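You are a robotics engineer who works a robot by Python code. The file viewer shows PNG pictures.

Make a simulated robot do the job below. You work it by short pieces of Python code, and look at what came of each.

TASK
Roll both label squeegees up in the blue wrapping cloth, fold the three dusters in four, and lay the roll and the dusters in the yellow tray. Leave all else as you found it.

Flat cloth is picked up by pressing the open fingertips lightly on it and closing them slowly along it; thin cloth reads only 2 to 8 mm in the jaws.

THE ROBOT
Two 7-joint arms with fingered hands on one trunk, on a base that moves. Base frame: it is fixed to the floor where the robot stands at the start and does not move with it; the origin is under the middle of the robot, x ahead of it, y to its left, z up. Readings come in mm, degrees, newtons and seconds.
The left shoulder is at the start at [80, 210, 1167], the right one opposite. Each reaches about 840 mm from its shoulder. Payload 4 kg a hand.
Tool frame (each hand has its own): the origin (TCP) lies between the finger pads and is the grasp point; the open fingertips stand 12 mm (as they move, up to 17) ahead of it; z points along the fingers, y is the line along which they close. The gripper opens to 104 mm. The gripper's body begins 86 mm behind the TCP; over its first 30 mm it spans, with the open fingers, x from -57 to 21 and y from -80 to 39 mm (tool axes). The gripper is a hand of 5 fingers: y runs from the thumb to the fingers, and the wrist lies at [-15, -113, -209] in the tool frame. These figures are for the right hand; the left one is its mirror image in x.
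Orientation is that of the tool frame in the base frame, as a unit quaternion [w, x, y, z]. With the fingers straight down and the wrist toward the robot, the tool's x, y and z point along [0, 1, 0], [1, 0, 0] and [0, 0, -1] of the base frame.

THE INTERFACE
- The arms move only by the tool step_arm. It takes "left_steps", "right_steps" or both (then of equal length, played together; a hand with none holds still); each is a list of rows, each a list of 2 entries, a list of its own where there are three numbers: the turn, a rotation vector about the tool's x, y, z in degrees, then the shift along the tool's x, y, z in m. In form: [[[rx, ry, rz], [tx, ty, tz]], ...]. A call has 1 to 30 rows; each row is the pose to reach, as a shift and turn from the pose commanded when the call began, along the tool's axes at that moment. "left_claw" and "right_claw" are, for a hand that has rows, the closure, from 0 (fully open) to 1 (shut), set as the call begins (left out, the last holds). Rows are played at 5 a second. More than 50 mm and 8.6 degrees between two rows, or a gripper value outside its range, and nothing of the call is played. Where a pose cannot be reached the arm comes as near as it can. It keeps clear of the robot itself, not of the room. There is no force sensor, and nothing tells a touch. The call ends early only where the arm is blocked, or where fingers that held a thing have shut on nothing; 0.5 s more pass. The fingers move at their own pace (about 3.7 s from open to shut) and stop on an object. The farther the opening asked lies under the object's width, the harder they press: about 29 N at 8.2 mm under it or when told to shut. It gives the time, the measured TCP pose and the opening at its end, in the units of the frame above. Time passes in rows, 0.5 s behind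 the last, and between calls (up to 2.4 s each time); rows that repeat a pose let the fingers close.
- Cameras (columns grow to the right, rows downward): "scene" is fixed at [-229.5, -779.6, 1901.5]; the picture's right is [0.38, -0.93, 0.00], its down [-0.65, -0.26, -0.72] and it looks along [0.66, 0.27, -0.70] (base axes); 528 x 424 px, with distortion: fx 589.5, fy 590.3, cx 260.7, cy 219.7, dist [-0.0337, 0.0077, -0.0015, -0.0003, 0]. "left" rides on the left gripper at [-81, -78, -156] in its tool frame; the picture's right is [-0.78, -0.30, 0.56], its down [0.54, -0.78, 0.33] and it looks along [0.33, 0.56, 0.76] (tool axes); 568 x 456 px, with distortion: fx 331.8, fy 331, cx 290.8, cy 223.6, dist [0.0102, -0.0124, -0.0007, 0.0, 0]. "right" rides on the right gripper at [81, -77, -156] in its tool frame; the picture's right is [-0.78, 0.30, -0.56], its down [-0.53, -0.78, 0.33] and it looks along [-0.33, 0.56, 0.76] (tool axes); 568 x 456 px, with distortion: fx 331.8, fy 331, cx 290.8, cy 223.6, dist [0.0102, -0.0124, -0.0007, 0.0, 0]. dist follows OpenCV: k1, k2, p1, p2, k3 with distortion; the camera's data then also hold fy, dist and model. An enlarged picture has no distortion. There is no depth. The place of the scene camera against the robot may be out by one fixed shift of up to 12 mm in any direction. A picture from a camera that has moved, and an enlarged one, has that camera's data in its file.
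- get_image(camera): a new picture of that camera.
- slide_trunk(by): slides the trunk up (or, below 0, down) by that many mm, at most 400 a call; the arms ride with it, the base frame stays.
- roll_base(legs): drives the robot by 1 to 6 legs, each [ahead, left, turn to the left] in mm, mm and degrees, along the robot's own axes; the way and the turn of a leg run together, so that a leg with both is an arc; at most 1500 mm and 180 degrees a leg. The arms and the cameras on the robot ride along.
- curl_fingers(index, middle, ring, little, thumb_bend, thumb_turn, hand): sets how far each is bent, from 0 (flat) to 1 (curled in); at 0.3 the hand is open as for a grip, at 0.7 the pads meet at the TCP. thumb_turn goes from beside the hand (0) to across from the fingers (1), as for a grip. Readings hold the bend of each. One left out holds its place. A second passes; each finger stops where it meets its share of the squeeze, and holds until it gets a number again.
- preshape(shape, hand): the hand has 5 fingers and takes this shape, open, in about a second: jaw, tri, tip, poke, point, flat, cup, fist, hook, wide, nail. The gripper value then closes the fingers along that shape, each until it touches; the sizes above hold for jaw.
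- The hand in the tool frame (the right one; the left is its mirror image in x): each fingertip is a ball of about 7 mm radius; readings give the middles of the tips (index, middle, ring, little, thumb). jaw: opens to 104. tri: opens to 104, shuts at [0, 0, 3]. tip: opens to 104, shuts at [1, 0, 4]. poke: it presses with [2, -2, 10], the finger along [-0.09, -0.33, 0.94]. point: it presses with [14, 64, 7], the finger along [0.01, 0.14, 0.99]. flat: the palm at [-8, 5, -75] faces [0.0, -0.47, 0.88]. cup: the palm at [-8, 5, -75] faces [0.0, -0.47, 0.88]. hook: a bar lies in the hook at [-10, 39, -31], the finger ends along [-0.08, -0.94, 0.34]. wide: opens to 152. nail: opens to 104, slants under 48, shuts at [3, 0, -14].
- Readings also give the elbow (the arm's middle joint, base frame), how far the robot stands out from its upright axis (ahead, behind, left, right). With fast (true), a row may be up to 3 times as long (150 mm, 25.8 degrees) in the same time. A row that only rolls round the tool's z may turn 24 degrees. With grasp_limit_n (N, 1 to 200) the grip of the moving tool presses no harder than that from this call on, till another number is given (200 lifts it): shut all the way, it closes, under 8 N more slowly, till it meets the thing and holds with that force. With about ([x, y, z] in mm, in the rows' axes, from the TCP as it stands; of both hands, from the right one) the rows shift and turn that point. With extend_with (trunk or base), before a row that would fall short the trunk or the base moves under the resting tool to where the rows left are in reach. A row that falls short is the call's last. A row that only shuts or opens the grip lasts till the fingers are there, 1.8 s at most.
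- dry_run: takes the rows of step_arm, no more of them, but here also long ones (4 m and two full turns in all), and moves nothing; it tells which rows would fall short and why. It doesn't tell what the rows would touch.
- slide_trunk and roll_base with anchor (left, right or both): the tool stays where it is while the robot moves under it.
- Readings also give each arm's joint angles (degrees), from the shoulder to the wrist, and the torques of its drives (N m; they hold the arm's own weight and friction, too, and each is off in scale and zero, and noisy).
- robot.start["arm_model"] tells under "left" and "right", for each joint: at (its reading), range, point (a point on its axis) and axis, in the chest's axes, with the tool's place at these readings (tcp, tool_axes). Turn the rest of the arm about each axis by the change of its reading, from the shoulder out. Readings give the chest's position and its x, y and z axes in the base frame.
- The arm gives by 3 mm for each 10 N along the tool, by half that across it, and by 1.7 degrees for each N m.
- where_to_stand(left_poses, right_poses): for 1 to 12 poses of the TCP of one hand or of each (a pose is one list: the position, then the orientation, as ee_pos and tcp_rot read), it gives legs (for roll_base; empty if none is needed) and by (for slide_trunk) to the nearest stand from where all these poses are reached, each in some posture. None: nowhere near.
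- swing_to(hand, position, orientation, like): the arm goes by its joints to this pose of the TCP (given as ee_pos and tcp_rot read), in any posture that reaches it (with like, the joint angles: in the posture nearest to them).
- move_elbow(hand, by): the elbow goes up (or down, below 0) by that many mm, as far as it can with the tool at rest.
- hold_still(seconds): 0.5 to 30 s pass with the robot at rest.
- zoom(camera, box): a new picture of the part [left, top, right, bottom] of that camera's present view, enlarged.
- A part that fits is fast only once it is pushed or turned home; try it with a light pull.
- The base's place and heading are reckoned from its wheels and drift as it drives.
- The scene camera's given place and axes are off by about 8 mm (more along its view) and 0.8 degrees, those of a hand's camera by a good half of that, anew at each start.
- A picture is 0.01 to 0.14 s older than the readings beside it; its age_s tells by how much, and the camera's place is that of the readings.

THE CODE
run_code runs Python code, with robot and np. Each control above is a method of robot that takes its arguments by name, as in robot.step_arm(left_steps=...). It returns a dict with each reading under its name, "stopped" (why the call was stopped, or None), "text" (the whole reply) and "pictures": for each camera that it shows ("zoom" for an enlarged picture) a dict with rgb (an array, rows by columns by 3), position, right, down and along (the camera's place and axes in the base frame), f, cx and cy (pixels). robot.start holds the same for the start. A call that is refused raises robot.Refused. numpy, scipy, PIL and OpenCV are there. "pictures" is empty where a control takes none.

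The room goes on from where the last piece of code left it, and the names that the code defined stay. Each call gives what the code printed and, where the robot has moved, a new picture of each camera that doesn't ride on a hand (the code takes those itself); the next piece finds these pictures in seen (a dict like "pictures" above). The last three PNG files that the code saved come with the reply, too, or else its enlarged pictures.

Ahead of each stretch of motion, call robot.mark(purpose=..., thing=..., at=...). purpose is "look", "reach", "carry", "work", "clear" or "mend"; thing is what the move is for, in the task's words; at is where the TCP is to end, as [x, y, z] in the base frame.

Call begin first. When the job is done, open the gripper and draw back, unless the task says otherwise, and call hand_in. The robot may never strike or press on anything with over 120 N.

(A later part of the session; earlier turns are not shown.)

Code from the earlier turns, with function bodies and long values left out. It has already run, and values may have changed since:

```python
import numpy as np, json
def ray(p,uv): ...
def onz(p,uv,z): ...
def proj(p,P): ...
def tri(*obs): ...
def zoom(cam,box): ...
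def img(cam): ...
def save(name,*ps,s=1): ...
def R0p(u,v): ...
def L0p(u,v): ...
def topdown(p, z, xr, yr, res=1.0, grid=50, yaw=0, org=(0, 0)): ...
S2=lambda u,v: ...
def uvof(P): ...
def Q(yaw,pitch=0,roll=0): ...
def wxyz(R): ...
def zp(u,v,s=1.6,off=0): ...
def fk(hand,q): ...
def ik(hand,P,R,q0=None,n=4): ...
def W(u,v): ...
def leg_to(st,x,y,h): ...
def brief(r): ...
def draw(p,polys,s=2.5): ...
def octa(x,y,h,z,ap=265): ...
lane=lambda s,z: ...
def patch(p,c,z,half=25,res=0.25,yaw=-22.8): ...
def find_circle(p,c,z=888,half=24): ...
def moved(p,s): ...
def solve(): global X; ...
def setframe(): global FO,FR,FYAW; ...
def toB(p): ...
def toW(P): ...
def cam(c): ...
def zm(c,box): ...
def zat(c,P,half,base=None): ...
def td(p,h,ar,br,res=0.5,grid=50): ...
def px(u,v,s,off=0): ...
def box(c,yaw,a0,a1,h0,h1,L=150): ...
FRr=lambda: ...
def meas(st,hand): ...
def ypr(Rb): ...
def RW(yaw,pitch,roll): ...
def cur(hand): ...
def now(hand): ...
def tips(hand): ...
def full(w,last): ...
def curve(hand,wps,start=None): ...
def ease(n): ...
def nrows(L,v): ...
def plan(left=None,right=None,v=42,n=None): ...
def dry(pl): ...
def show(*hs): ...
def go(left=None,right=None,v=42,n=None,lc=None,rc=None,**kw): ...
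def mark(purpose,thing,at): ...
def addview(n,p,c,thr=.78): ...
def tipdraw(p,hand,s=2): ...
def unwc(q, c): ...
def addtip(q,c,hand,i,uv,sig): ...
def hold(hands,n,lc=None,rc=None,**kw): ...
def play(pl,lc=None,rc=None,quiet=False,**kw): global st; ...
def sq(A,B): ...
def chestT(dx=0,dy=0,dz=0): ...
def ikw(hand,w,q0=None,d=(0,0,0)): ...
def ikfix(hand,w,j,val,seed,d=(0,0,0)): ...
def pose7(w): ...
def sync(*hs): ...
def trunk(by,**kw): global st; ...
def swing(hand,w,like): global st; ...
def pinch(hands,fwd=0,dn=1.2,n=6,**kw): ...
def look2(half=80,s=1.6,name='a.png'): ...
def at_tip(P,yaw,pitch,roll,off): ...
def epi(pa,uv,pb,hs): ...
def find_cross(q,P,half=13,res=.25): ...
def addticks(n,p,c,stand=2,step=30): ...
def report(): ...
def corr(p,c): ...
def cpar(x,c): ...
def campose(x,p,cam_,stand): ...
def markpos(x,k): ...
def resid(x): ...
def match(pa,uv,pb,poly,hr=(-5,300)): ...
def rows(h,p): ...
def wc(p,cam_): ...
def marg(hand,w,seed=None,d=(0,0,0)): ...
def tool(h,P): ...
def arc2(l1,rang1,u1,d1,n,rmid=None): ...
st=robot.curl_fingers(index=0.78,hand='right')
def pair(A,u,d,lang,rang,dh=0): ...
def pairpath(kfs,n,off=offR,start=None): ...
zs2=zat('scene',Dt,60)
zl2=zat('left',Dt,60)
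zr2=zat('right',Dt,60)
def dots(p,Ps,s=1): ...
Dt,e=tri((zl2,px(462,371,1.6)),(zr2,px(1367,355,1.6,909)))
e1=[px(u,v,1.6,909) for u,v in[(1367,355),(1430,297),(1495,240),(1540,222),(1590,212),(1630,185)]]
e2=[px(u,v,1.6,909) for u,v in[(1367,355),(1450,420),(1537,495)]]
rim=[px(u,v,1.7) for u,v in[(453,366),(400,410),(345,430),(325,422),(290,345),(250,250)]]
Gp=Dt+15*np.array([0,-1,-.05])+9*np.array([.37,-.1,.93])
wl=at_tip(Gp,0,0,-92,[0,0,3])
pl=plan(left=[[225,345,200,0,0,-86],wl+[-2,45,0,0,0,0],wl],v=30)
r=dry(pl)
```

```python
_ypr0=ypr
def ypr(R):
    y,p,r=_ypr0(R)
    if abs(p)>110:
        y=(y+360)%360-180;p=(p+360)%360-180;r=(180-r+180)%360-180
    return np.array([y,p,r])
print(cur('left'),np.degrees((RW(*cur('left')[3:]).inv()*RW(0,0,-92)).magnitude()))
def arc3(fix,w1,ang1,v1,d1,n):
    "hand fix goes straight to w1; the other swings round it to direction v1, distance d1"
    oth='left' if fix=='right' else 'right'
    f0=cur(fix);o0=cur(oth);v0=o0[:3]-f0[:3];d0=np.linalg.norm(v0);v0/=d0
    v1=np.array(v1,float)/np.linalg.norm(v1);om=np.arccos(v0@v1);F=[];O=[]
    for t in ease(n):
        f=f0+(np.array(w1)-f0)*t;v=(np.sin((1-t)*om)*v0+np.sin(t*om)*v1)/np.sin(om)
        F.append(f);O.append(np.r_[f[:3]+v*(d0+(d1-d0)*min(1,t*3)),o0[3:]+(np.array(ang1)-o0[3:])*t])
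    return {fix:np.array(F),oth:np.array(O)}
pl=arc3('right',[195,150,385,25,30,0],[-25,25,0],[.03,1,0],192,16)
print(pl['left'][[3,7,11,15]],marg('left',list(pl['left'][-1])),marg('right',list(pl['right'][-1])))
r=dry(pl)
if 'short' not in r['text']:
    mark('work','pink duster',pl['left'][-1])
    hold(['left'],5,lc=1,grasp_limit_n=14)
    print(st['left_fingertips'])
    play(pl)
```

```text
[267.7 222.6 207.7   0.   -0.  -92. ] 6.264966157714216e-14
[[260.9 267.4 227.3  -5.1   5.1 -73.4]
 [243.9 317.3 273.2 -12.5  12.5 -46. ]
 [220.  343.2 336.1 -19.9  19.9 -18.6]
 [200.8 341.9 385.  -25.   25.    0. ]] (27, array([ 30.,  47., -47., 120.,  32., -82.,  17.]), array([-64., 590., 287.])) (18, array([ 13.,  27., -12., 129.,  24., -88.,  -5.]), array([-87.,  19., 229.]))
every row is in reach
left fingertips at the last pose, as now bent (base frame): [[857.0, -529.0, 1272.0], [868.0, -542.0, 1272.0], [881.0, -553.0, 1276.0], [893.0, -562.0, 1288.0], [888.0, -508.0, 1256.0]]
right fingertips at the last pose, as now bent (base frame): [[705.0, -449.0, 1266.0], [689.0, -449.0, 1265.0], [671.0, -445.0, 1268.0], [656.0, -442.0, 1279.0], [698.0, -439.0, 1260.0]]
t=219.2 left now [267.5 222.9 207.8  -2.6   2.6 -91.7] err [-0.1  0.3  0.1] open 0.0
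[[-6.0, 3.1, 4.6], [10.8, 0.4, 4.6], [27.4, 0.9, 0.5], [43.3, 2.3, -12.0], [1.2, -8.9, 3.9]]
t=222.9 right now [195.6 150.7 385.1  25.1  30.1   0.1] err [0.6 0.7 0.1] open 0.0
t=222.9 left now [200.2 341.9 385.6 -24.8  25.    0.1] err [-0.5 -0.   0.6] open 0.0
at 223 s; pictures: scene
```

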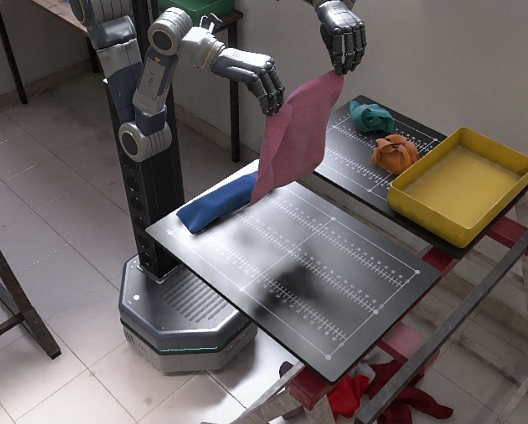

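```python
zs=zat('scene',[195,240,250],260);pL=cam('left');pR=cam('right')
save('a.png',zs,s=1.7);save('b.png',pL,pR,s=1.6)
```

```text
at 225 s; pictures: a.png, b.png
```

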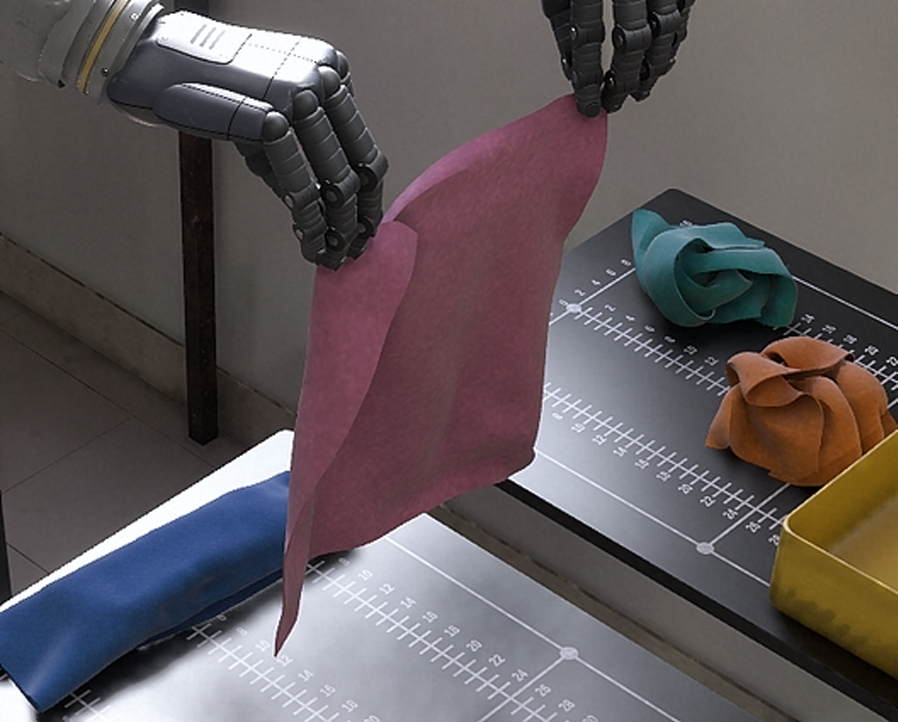

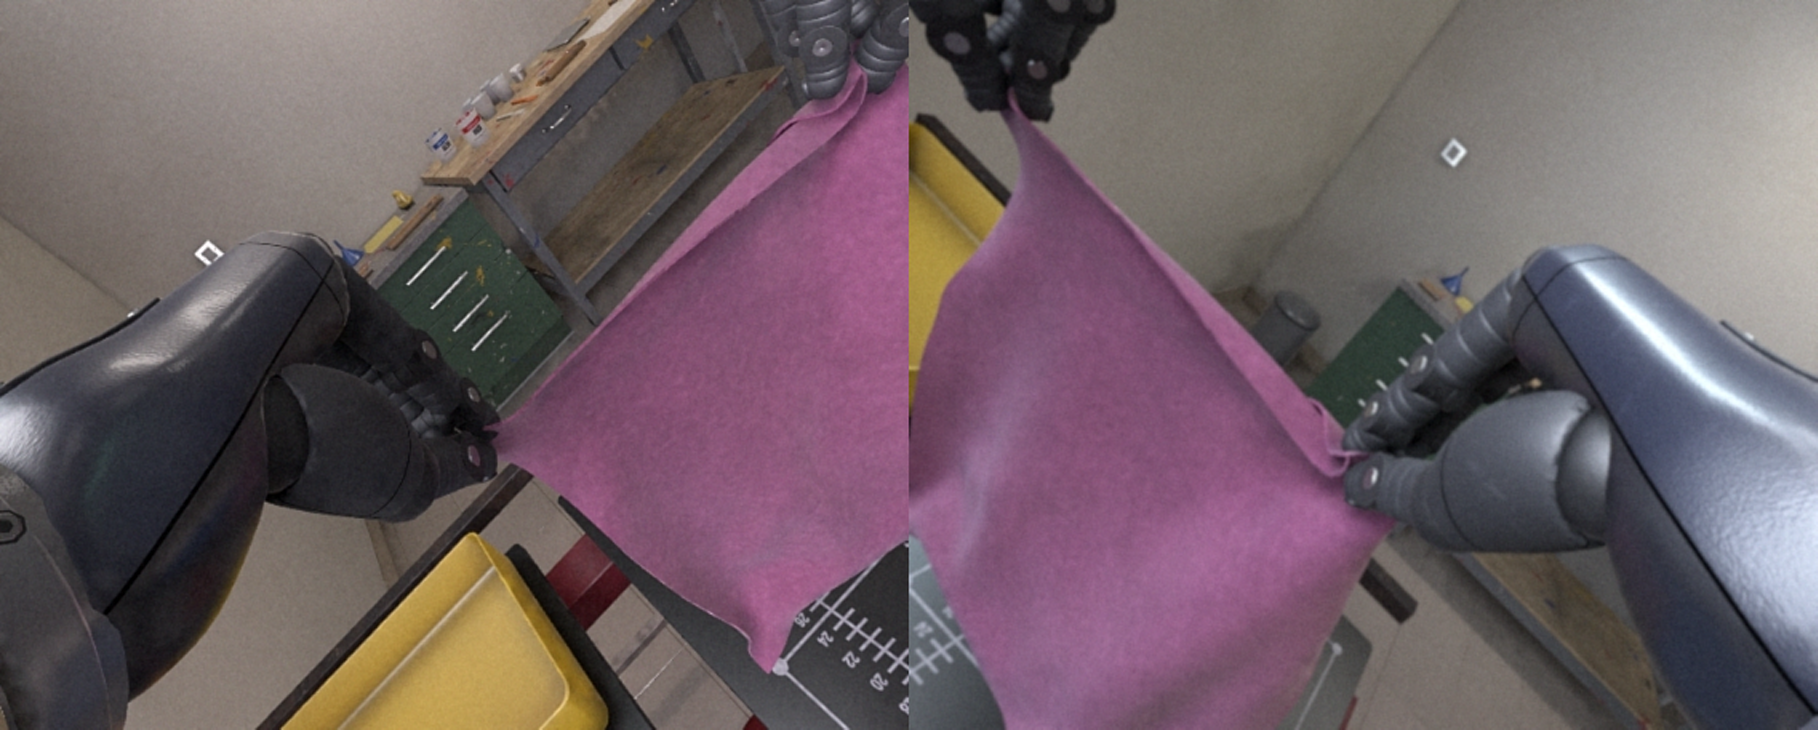

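```python
pl=arc3('left',[200,335,402,-25,25,0],[10,5,62],[-.03,-.45,-.89],186,14)
print(pl['right'][[3,7,10,13]],marg('left',list(pl['left'][-1])),marg('right',list(pl['right'][-1])))
r=dry(pl)
if 'short' not in r['text']:
    mark('work','pink duster',pl['right'][-1])
    play(pl)
    c=cur('right');wr=[185,200,160,0,0,85]
    P2=plan(right=[c+[-3,-35,8,0,0,3],wr],n=7)
    mark('clear','pink duster',wr)
    play({'right':np.vstack([c,c,c+[0,-3,1,0,0,0],P2['right']])},rc=.68)
```

```text
[[194.2 159.  340.5  21.4  24.1  14.7]
 [193.8 189.6 282.8  16.2  15.3  36.4]
 [194.  226.  249.6  12.2   8.8  52.7]
 [194.4 251.1 236.1  10.    5.   62. ]] (28, array([ 39.,  64., -62., 119.,  41., -75.,  33.]), array([-47., 656., 363.])) (47, array([-12.,   8.,  16., 100.,  55., -67.,  12.]), array([-182.,   55.,  205.]))
every row is in reach
left fingertips at the last pose, as now bent (base frame): [[862.0, -515.0, 1282.0], [876.0, -525.0, 1281.0], [888.0, -537.0, 1285.0], [901.0, -546.0, 1296.0], [874.0, -514.0, 1278.0]]
right fingertips at the last pose, as now bent (base frame): [[798.0, -486.0, 1122.0], [792.0, -484.0, 1108.0], [780.0, -478.0, 1094.0], [763.0, -475.0, 1087.0], [798.0, -474.0, 1116.0]]
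t=228.8 left now [200.1 336.  401.6 -24.7  24.8  -0.1] err [ 0.1  1.  -0.4] open 0.0
t=228.8 right now [194.8 251.1 235.8   9.6   4.3  61.9] err [ 0.4 -0.  -0.3] open 0.0
t=232.0 right now [185.  199.3 159.   -1.8  -1.7  84.8] err [ 0.  -0.7 -1. ] open 33.4
at 232 s; pictures: scene
```

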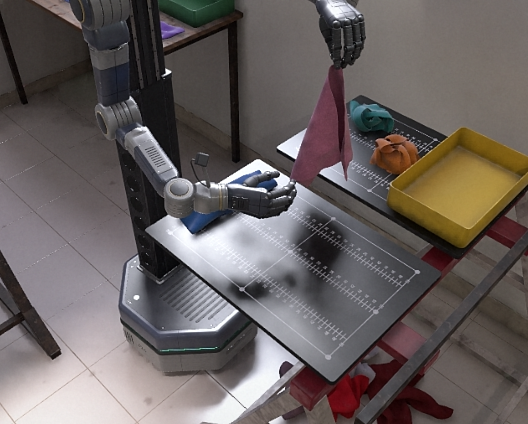

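```python
zs=zat('scene',[195,320,220],260);pL=cam('left');pR=cam('right')
save('a.png',zs,s=1.7);save('b.png',pL,pR,s=1.6)
```

```text
at 234 s; pictures: a.png, b.png
```

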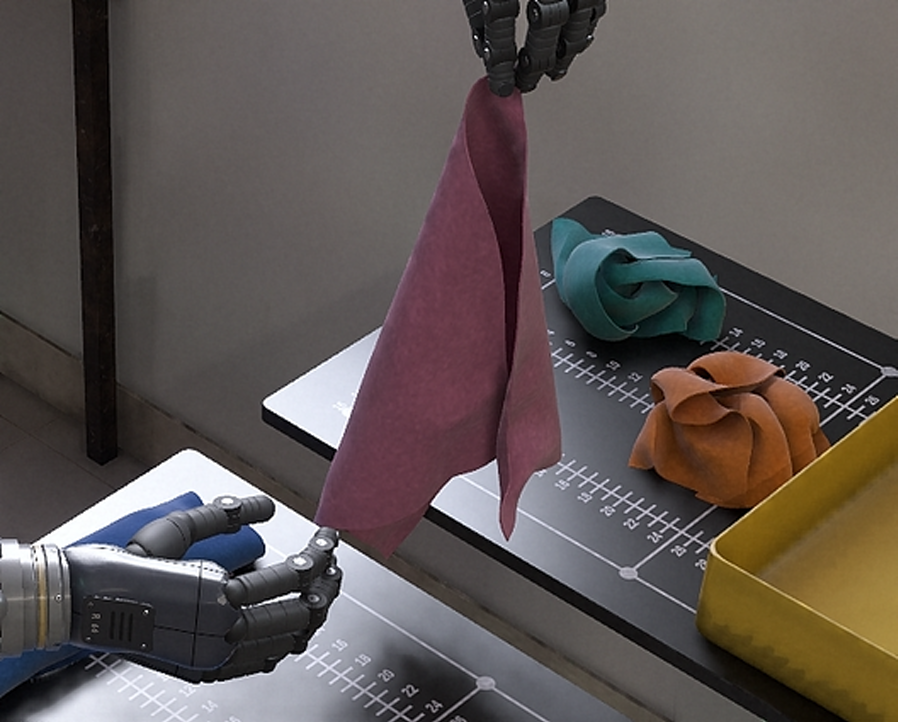

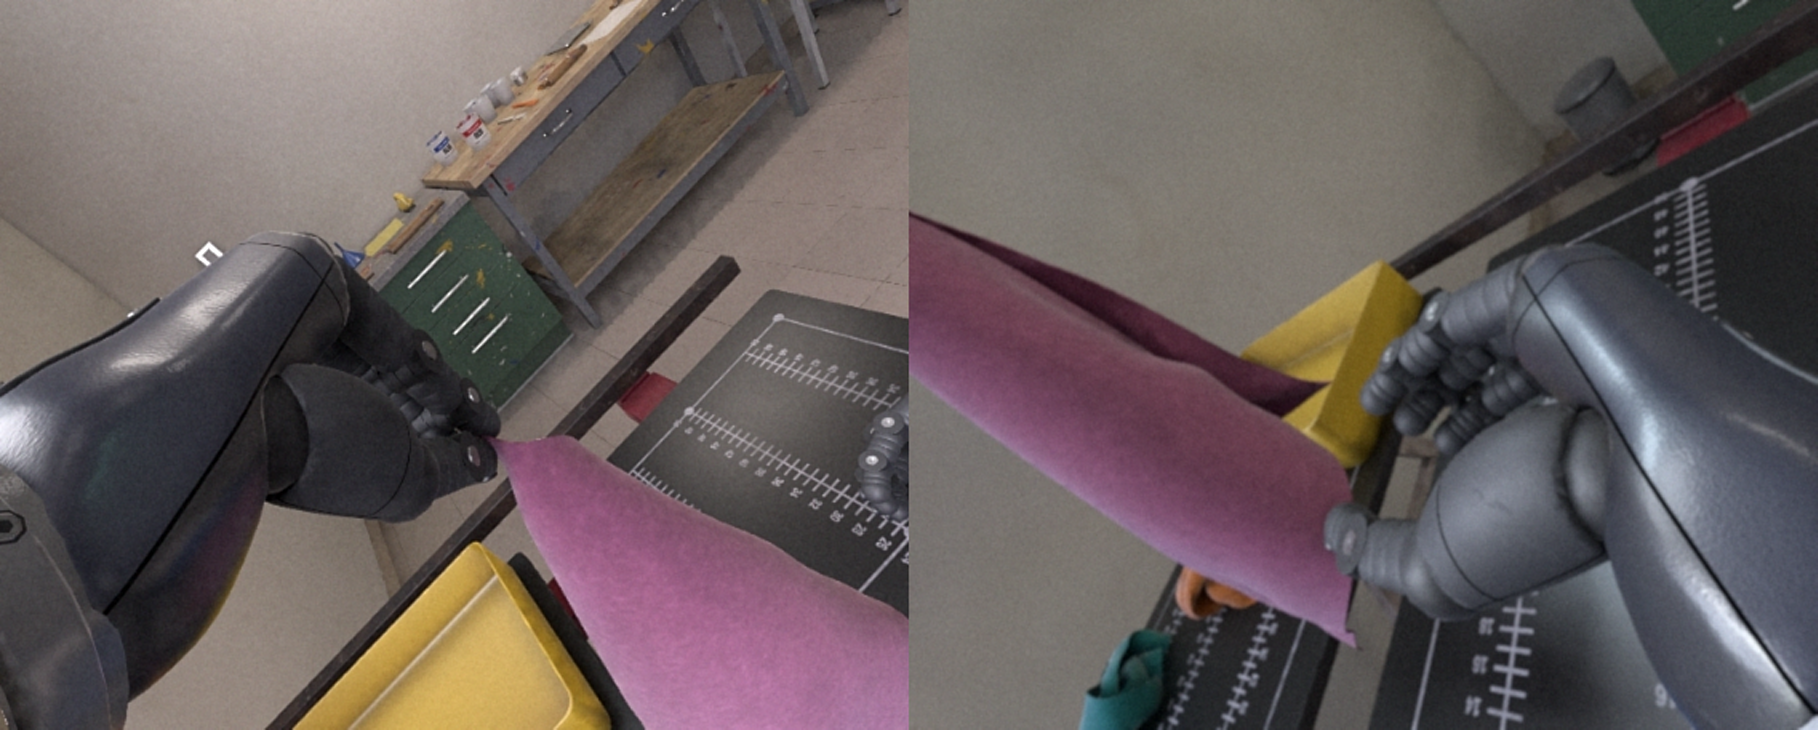

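```python
At,e=tri((zs,px(507,541,1.7)),(pR,px(1331,381,1.6,909)));print(At,e,np.linalg.norm(At-now('left')[:3]))
print(tri((zs,px(387,557,1.7)),(pR,px(1355,648,1.6,909))))
zs2=zat('scene',At+[-15,0,20],80);zr2=zat('right',At+[-15,0,20],80)
save('a.png',zs2,zr2,s=1.7)
```

```text
[264.2 301.7 138.3] [0.3, 0.3] 273.7860377945378
(array([148.8, 338. ,  37.3]), [3.5, 3.5])
at 235 s; pictures: a.png
```

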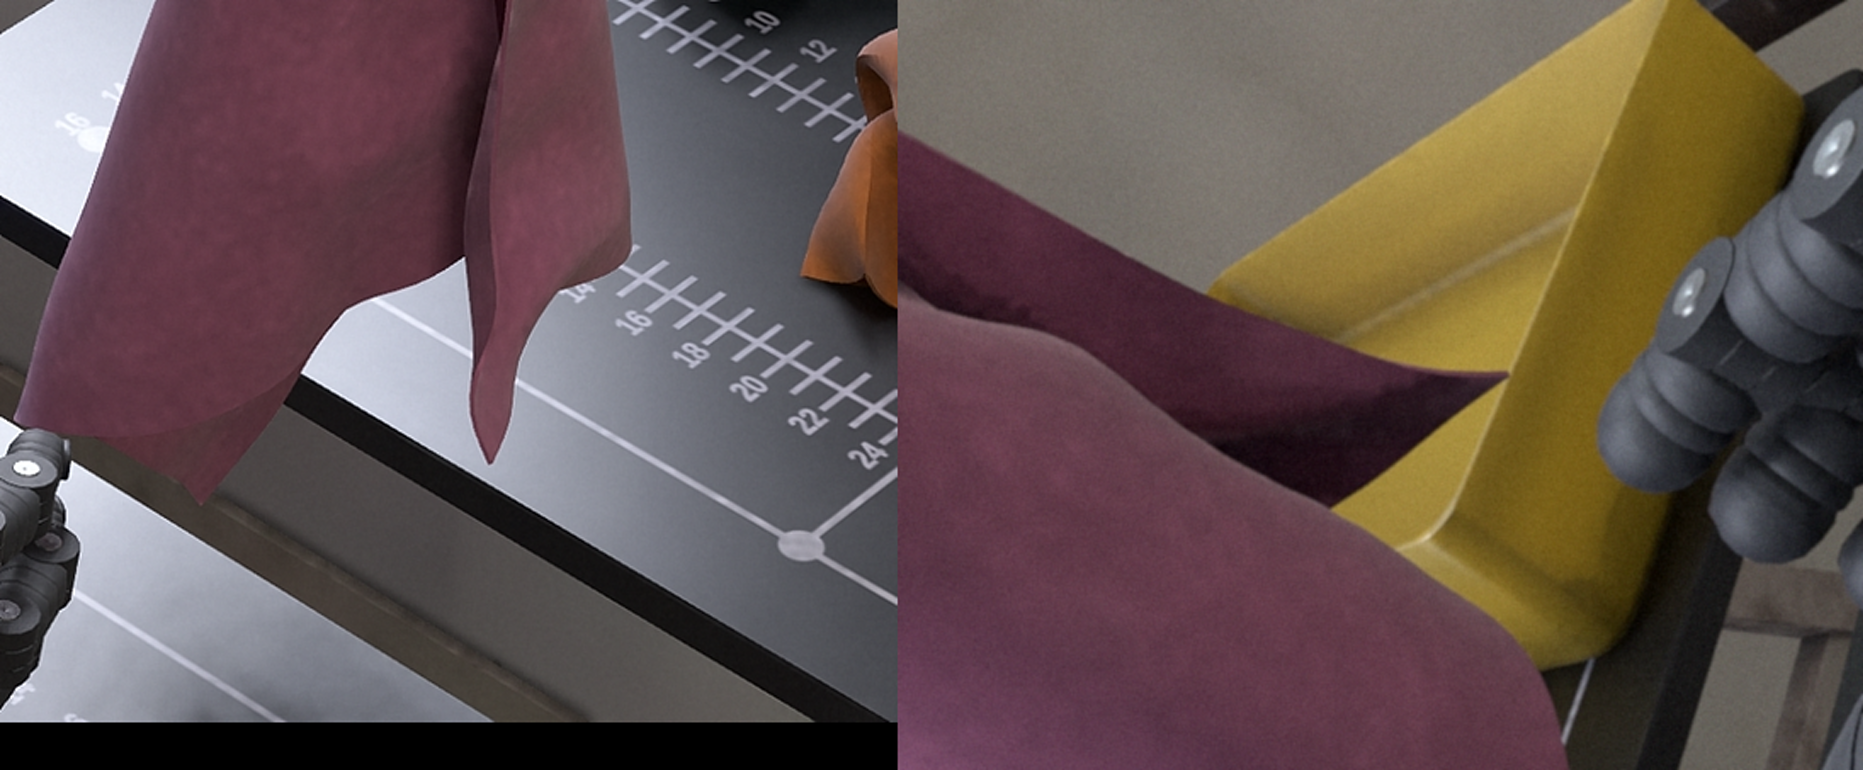

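```python
wl=[180,335,402,-62,28,0];wr=[208,218,147,0,0,87]
print(marg('left',wl),marg('right',wr))
pl=plan(left=[wl],right=[wr],v=32)
r=dry(pl)
if 'short' not in r['text']:
    mark('reach','pink duster',wr)
    play(pl,rc=.73)
```

```text
(43, array([ 48.,  62., -58., 104.,  91., -64., -22.]), array([-81., 678., 355.])) (55, array([  8.,   5.,   3.,  69.,  96., -60., -18.]), array([-198.,   44.,  204.]))
every row is in reach
left fingertips at the last pose, as now bent (base frame): [[871.0, -493.0, 1283.0], [877.0, -509.0, 1281.0], [880.0, -526.0, 1285.0], [885.0, -540.0, 1296.0], [882.0, -498.0, 1277.0]]
right fingertips at the last pose, as now bent (base frame): [[753.0, -505.0, 1035.0], [752.0, -505.0, 1019.0], [747.0, -503.0, 1002.0], [735.0, -500.0, 987.0], [769.0, -459.0, 1030.0]]
t=238.1 left now [180.1 334.9 401.7 -61.9  28.   -0.1] err [ 0.1 -0.1 -0.3] open 0.0
t=238.1 right now [208.4 218.1 146.3  -5.3  -5.3  86.8] err [ 0.4  0.1 -0.7] open 29.8
at 238 s; pictures: scene
```

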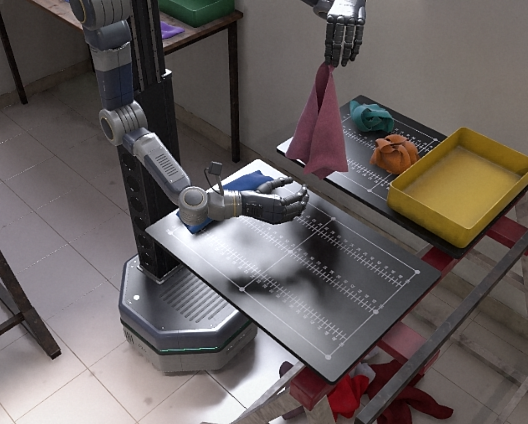

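```python
zs2=zat('scene',[210,275,150],80);zr2=zat('right',[210,275,150],60)
save('a.png',zs2,zr2,s=1.7)
```

```text
at 239 s; pictures: a.png
```

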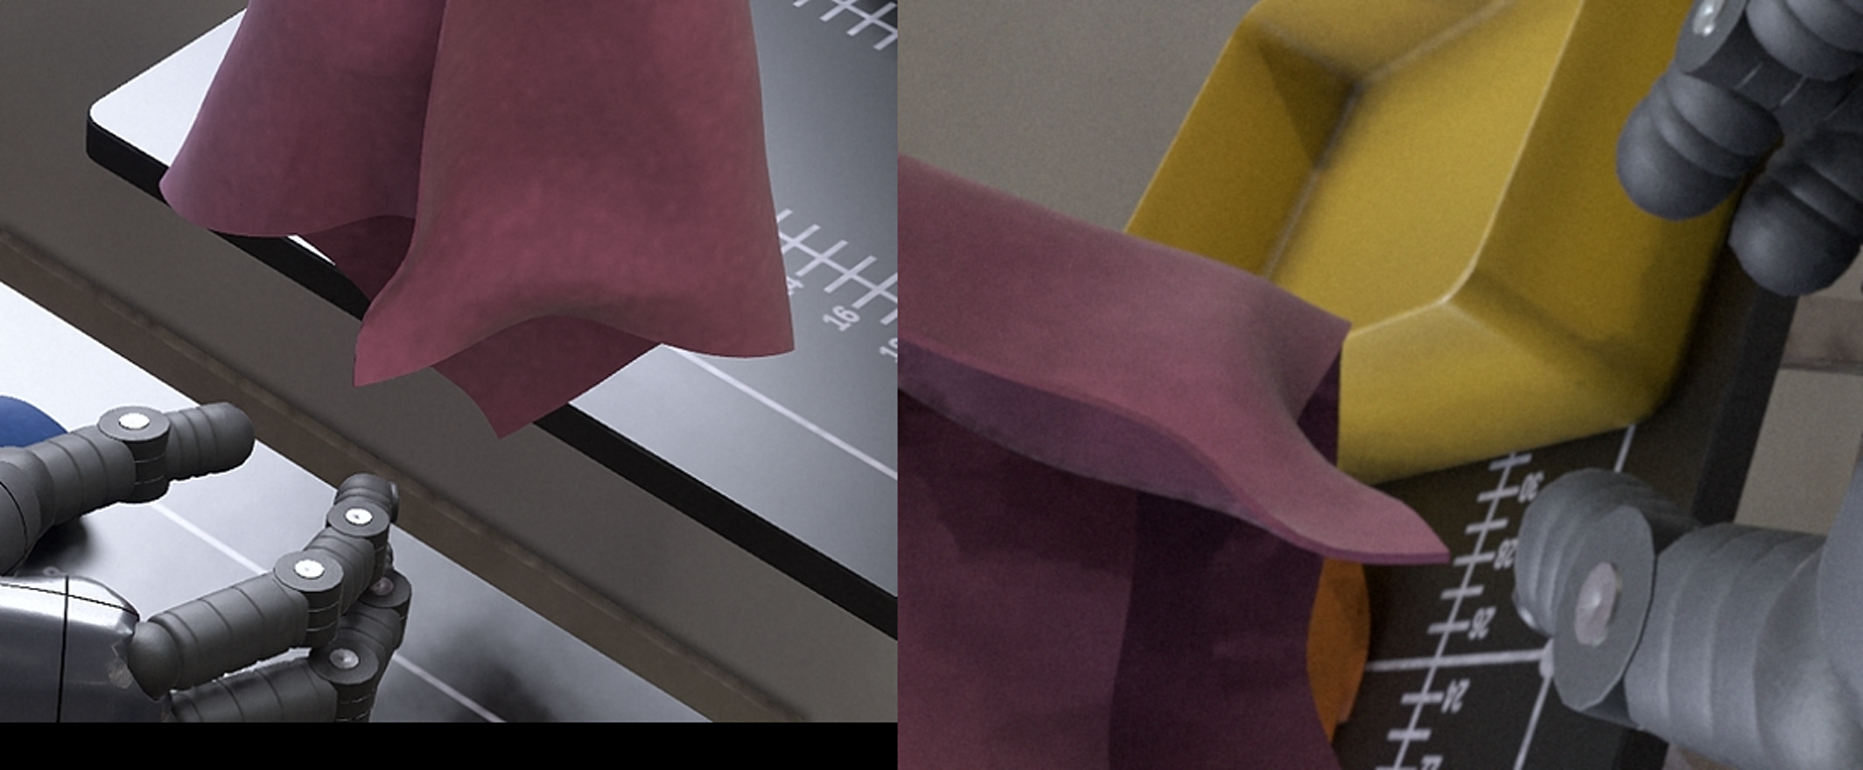

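```python
def corner(pa,sa,offa,tipa,ea1,ea2,pb,sb,offb,tipb,eb1,eb2,hr=None):
    T,e=tri((pa,px(*tipa,sa,offa)),(pb,px(*tipb,sb,offb)));print('tip',T,e)
    hr=hr or (T[2]-60,T[2]+90);out=[]
    for nm,ea,eb in(('e1',ea1,eb1),('e2',ea2,eb2)):
        poly=[px(*q,sb,offb) for q in [tipb]+list(eb)];pts=[]
        for q in ea:
            P_,d_=match(pa,px(*q,sa,offa),pb,poly,hr);pts.append(P_);print(nm,P_,P_-T,d_)
        out.append(np.array(pts))
    return T,out
At,ed=corner(zs2,1.7,0,(355,386),[(358,335),(380,293),(408,255),(418,180)],[(420,372),(480,340),(550,316)],
             zr2,1.7,897.6,(1449,556),[(1340,555),(1270,520),(1220,465),(1150,420),(1050,385),(900,340)],[(1420,512),(1360,480),(1320,450),(1297,420),(1320,370),(1350,322)])
```

```text
tip [191.4 261.3 140.3] [0.4, 0.4]
e1 [187.3 266.  151.3] [-4.   4.7 11. ] 0.7
e1 [189.8 270.  163. ] [-1.6  8.7 22.8] 0.4
e1 [193.1 275.2 173.3] [ 1.7 13.8 33. ] 0.5
e1 [191.3 278.8 192.3] [-0.1 17.5 52. ] 0.6
e2 [199.1 275.7 141.3] [ 7.8 14.3  1. ] 0.5
e2 [212.8 279.8 156.5] [21.4 18.4 16.2] 0.2
e2 [212.  307.2 147.5] [20.6 45.9  7.2] 2.8
at 239 s; pictures: none, as the robot has not moved
```

```python
Gp=np.array([195.8,274.3,150.3]);wr=at_tip(Gp,-20,0,88,[0,0,3]);print(wr,marg('right',list(wr)))
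zdir=RW(*wr[3:]).apply([0,0,1])
pl=plan(right=[wr-np.r_[zdir*28,0,0,0],wr],v=24)
r=dry(pl)
if 'short' not in r['text']:
    mark('reach','pink duster',wr)
    play(pl)
    z1=zat('right',now('right')[:3],45);z2=zat('scene',now('right')[:3],60)
    save('a.png',z1,z2,s=1.6)
```

```text
[194.8 271.5 150.4 -20.    0.   88. ] (36, array([  0.,  -8., -12.,  81., 128., -23., -44.]), array([-266.,   36.,  211.]))
every row is in reach
right fingertips at the last pose, as now bent (base frame): [[801.0, -507.0, 1039.0], [801.0, -507.0, 1022.0], [797.0, -504.0, 1005.0], [786.0, -497.0, 991.0], [829.0, -474.0, 1033.0]]
t=240.6 right now [194.7 271.6 149.7 -17.    3.1  87.9] err [-0.1  0.1 -0.7] open 29.8
at 241 s; pictures: scene, a.png
```

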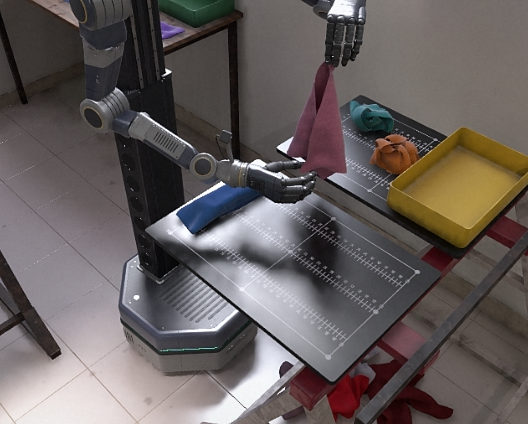

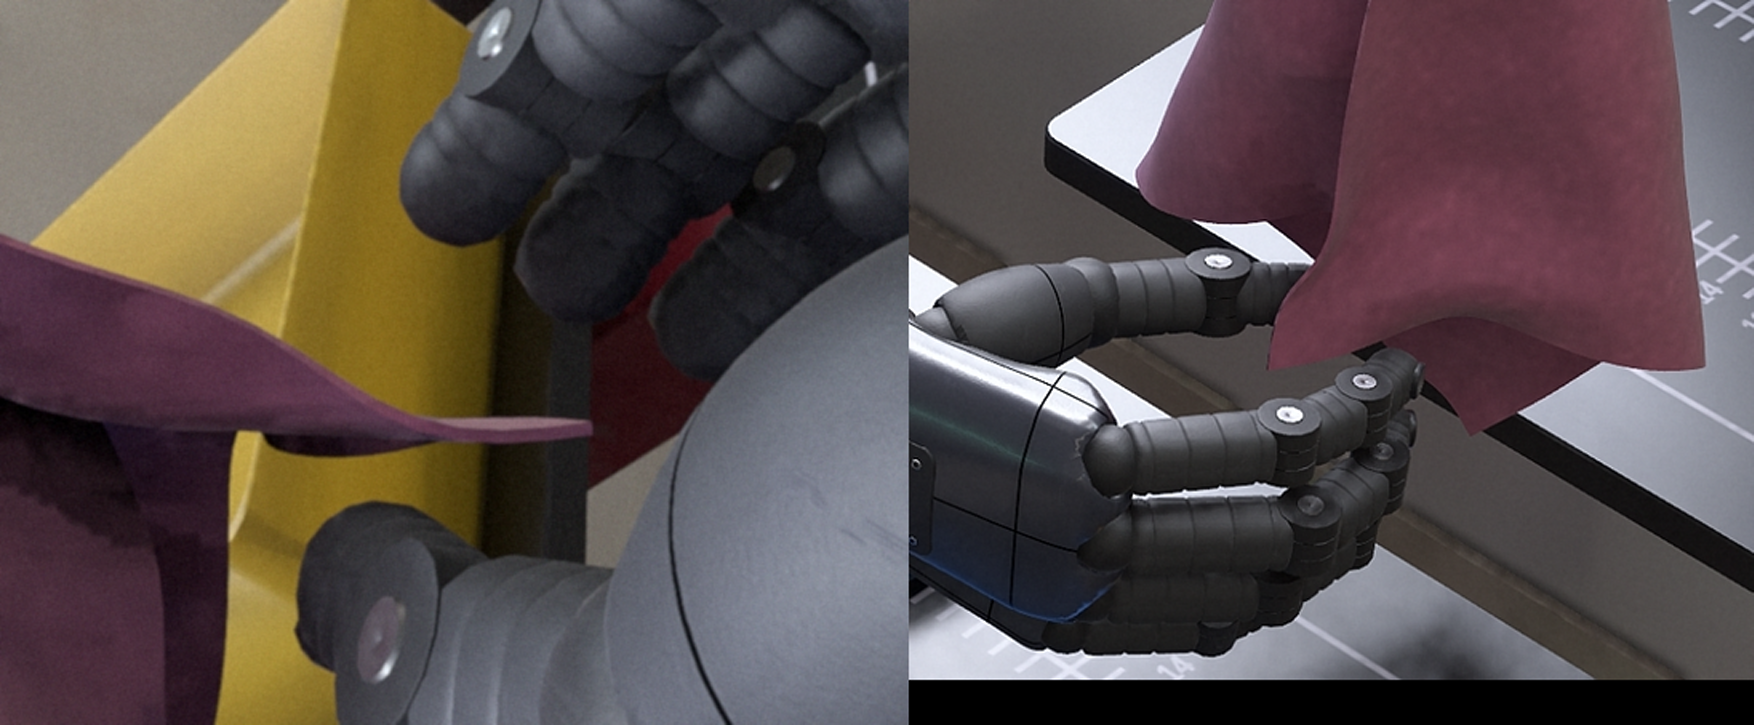

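```python
pl=arc3('left',[255,200,325,-95,35,0],[0,-5,0],[0,-1,0],254,20)
print(pl['right'][[3,7,11,15,19]],marg('left',list(pl['left'][-1])),marg('right',list(pl['right'][-1])))
for a_,h_,pr_ in((90,140,-15),(215,20,-30)): print(marg('left',[a_,200,h_,-95,33,0]),marg('right',[a_,-56,h_,0,pr_,0]))
r=dry(pl)
if 'short' not in r['text']:
    mark('work','pink duster',pl['right'][-1])
    hold(['right'],6,rc=1,grasp_limit_n=14)
    print(st['right_fingertips'])
    play(pl)
```

```text
[[205.2 201.4 159.2 -16.9  -0.8  74.3]
 [219.7 108.6 188.  -12.3  -1.9  54.1]
 [233.4  30.3 230.9  -7.7  -3.1  33.9]
 [246.4 -27.6 285.1  -3.1  -4.2  13.7]
 [255.  -54.  325.    0.   -5.   -0. ]] (40, array([ 11.,  66., -53.,  50., 116., -75., -75.]), array([ 26., 545., 370.])) (19, array([ 54.,  62., -49.,  93.,  46., -96.,  16.]), array([ -53., -166.,  355.]))
(50, array([ 36.,  30., -73.,  79.,  97., -65., -82.]), array([-129.,  570.,  241.])) (15, array([  25.,    7.,    4.,  113.,    9., -100.,  -23.]), array([-190.,   39.,  205.]))
(-7, array([  -9.,   52.,  -37.,    2.,  111.,  -75., -125.]), array([ -5., 452., 305.])) (32, array([ 11.,  32.,  13.,  58.,  -5., -83., -19.]), array([-62.,  29., 241.]))
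every row is in reach
left fingertips at the last pose, as now bent (base frame): [[722.0, -511.0, 1206.0], [717.0, -527.0, 1204.0], [711.0, -543.0, 1208.0], [709.0, -559.0, 1219.0], [726.0, -522.0, 1200.0]]
right fingertips at the last pose, as now bent (base frame): [[485.0, -446.0, 1202.0], [470.0, -439.0, 1202.0], [453.0, -434.0, 1206.0], [438.0, -432.0, 1218.0], [496.0, -404.0, 1207.0]]
t=244.6 right now [194.5 271.6 149.8 -17.    3.1  87.9] err [-0.2  0.1 -0.6] open 0.0
[[4.0, 3.2, 4.0], [-11.4, 1.0, 5.2], [-28.2, -0.4, -0.5], [-42.9, 1.6, -12.1], [-0.8, -6.4, 3.8]]
t=249.9 left now [255.2 200.5 325.1 -94.9  34.8   0.1] err [0.2 0.5 0.1] open 0.0
t=249.9 right now [254.3 -53.3 325.1   0.   -5.    0.1] err [-0.7  0.7  0.1] open 0.0
at 250 s; pictures: scene
```

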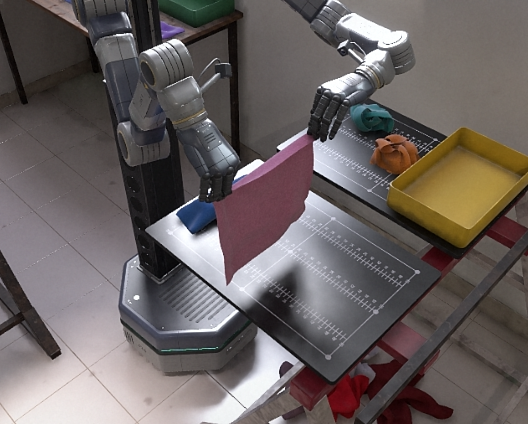

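```python
zs=zat('scene',[255,70,190],270);pL=cam('left');pR=cam('right')
save('a.png',zs,s=1.7);save('b.png',pL,pR,s=1.6)
```

```text
at 252 s; pictures: a.png, b.png
```

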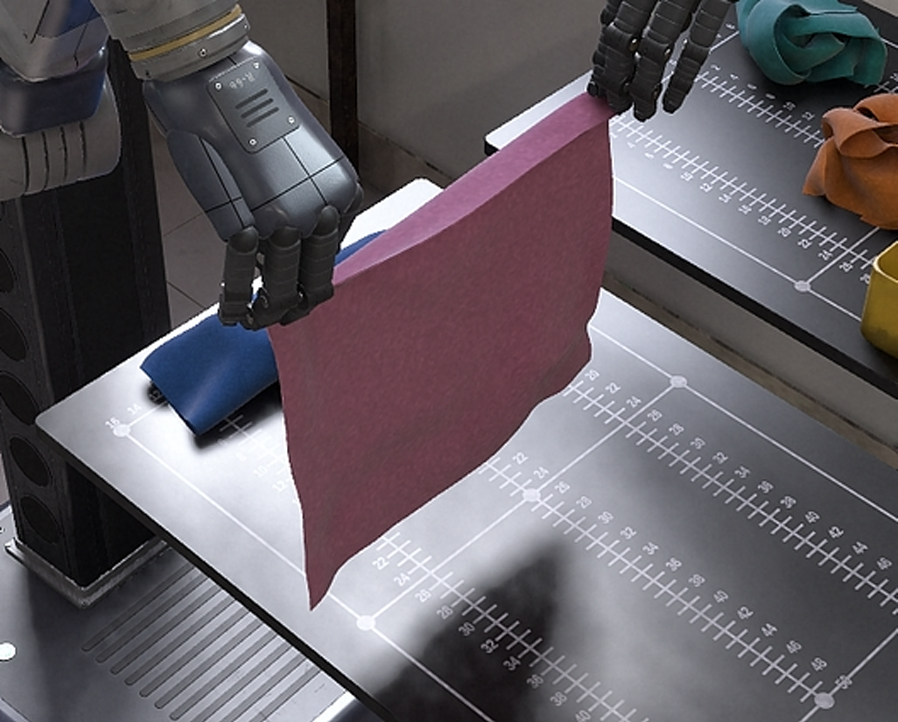

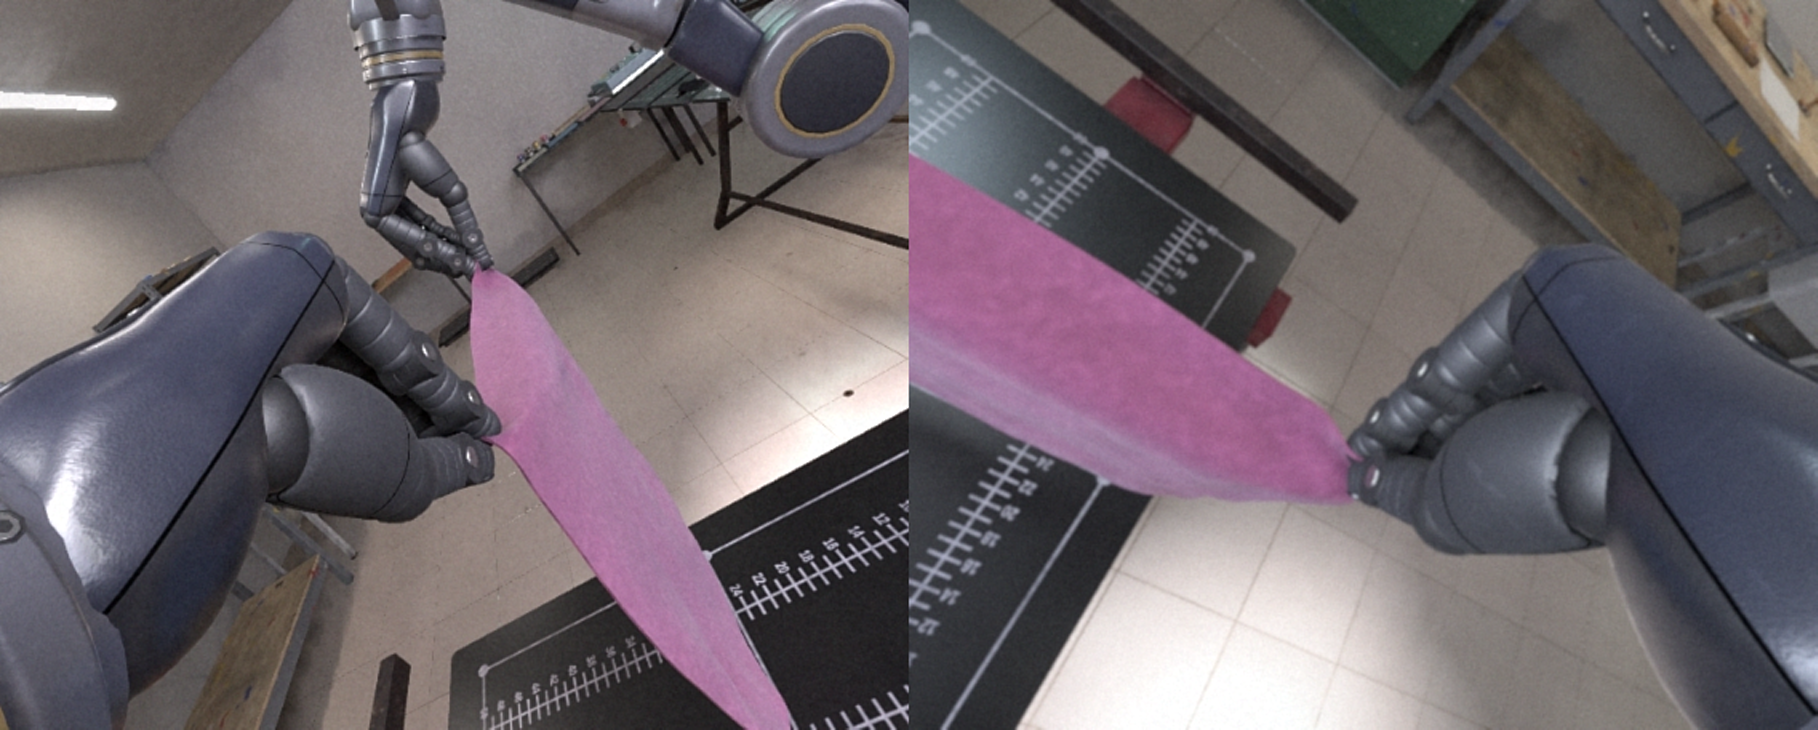

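```python
def both(L,R,n=None,v=36):
    return plan(left=L,right=R,n=n,v=v)
ks=[(250,288),(215,236),(165,182),(116,138)]
pl=both([[a_,200,h_,-92,32,0] for a_,h_ in ks],[[a_,-54,h_,0,-8,0] for a_,h_ in ks],n=12)
print(np.linalg.norm(pl['left'][:,:3]-pl['right'][:,:3],axis=1))
r=dry(pl)
if 'short' not in r['text']:
    mark('work','pink duster',pl['right'][-1])
    play(pl)
    zs=zat('scene',[170,70,50],210);pL=cam('left');pR=cam('right')
    save('a.png',zs,s=1.7);save('b.png',pL,pR,s=1.6)
```

```text
[254. 254. 254. 254. 254. 254. 254. 254. 254. 254. 254. 254.]
every row is in reach
left fingertips at the last pose, as now bent (base frame): [[773.0, -382.0, 1018.0], [768.0, -398.0, 1017.0], [763.0, -414.0, 1021.0], [762.0, -430.0, 1032.0], [778.0, -392.0, 1013.0]]
right fingertips at the last pose, as now bent (base frame): [[541.0, -299.0, 1016.0], [528.0, -291.0, 1016.0], [512.0, -285.0, 1021.0], [497.0, -283.0, 1032.0], [540.0, -289.0, 1019.0]]
t=255.1 left now [116.1 200.2 138.5 -91.8  32.    0.1] err [0.1 0.2 0.5] open 0.0
t=255.1 right now [116.1 -53.  138.5  -0.1  -8.   -0. ] err [0.1 1.  0.5] open 0.0
at 255 s; pictures: scene, a.png, b.png
```

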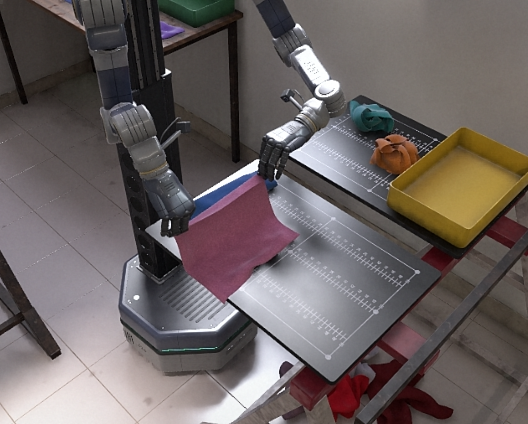

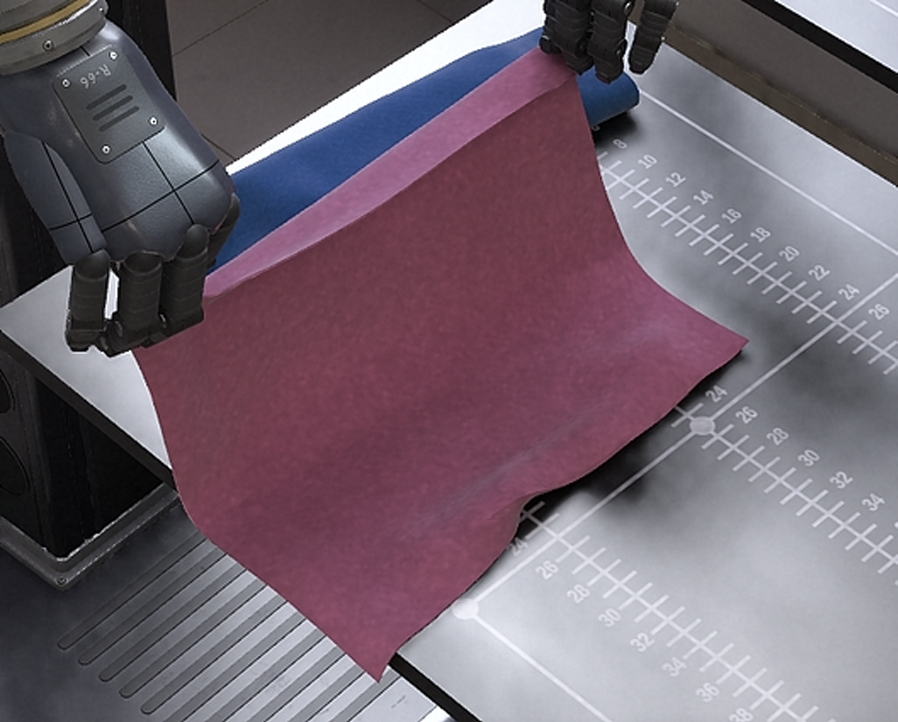

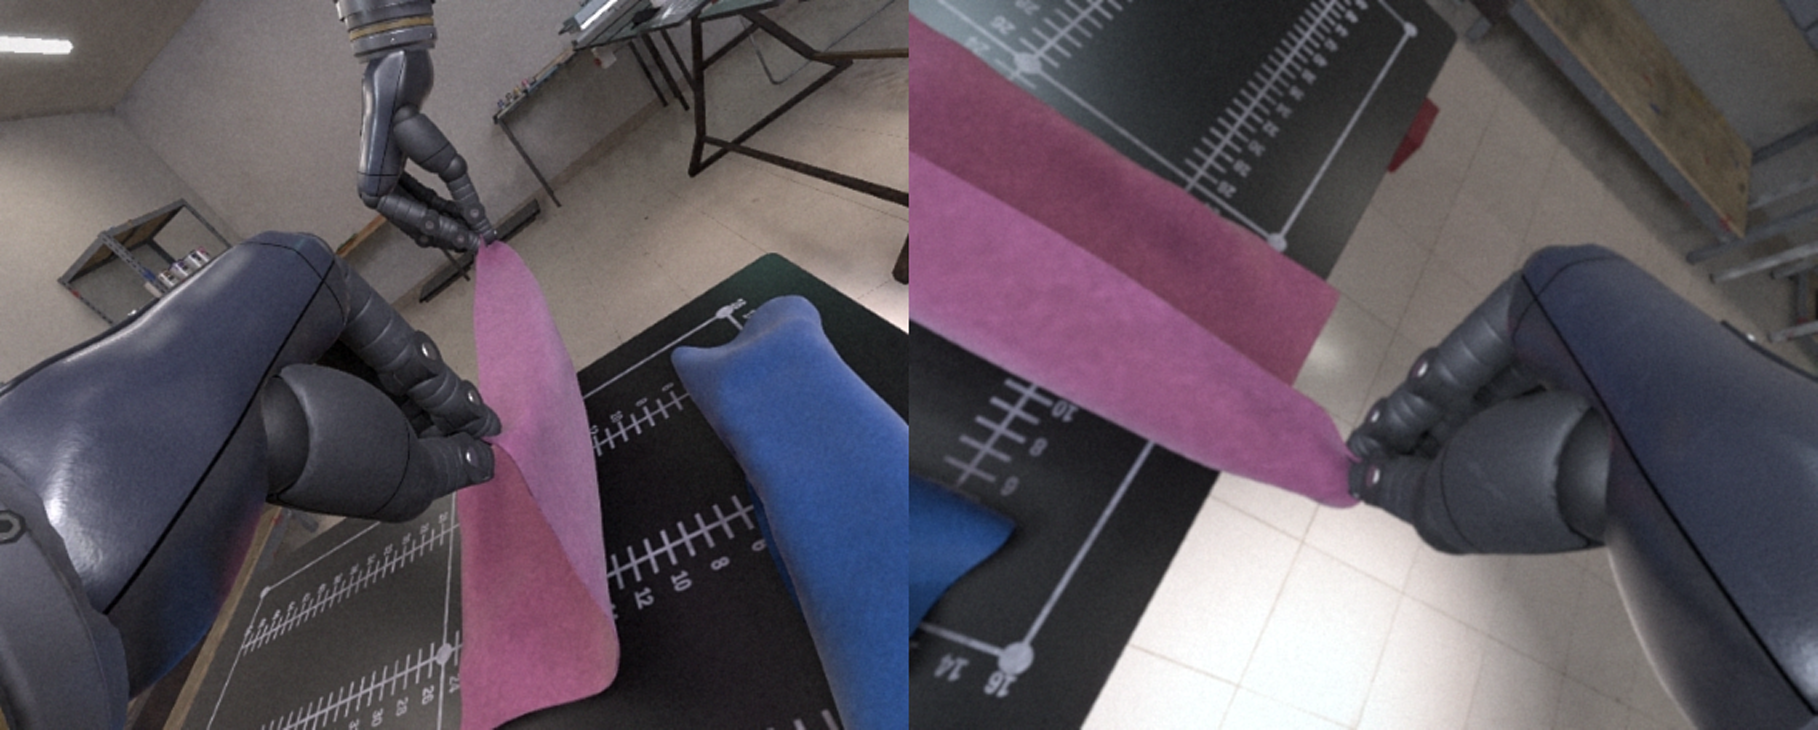

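```python
print(tri((zs,px(377,681,1.7)),(pR,px(1339,296,1.6,909))))
zC=zat('scene',[240,215,5],50);zCl=zat('left',[235,215,5],60)
for h_ in(2,6,10): print(onz(zs,px(748,342,1.7),h_))
save('a.png',zC,zCl,s=1.7)
z1=zat('left',now('left')[:3],30);z2=zat('right',now('right')[:3],30)
save('b.png',z1,z2,s=1.6)
```

```text
(array([248.3, -52.8,  -6.1]), [0.2, 0.2])
[229.2 216.2   2. ]
[231.7 213.2   6. ]
[234.1 210.1  10. ]
at 255 s; pictures: a.png, b.png
```

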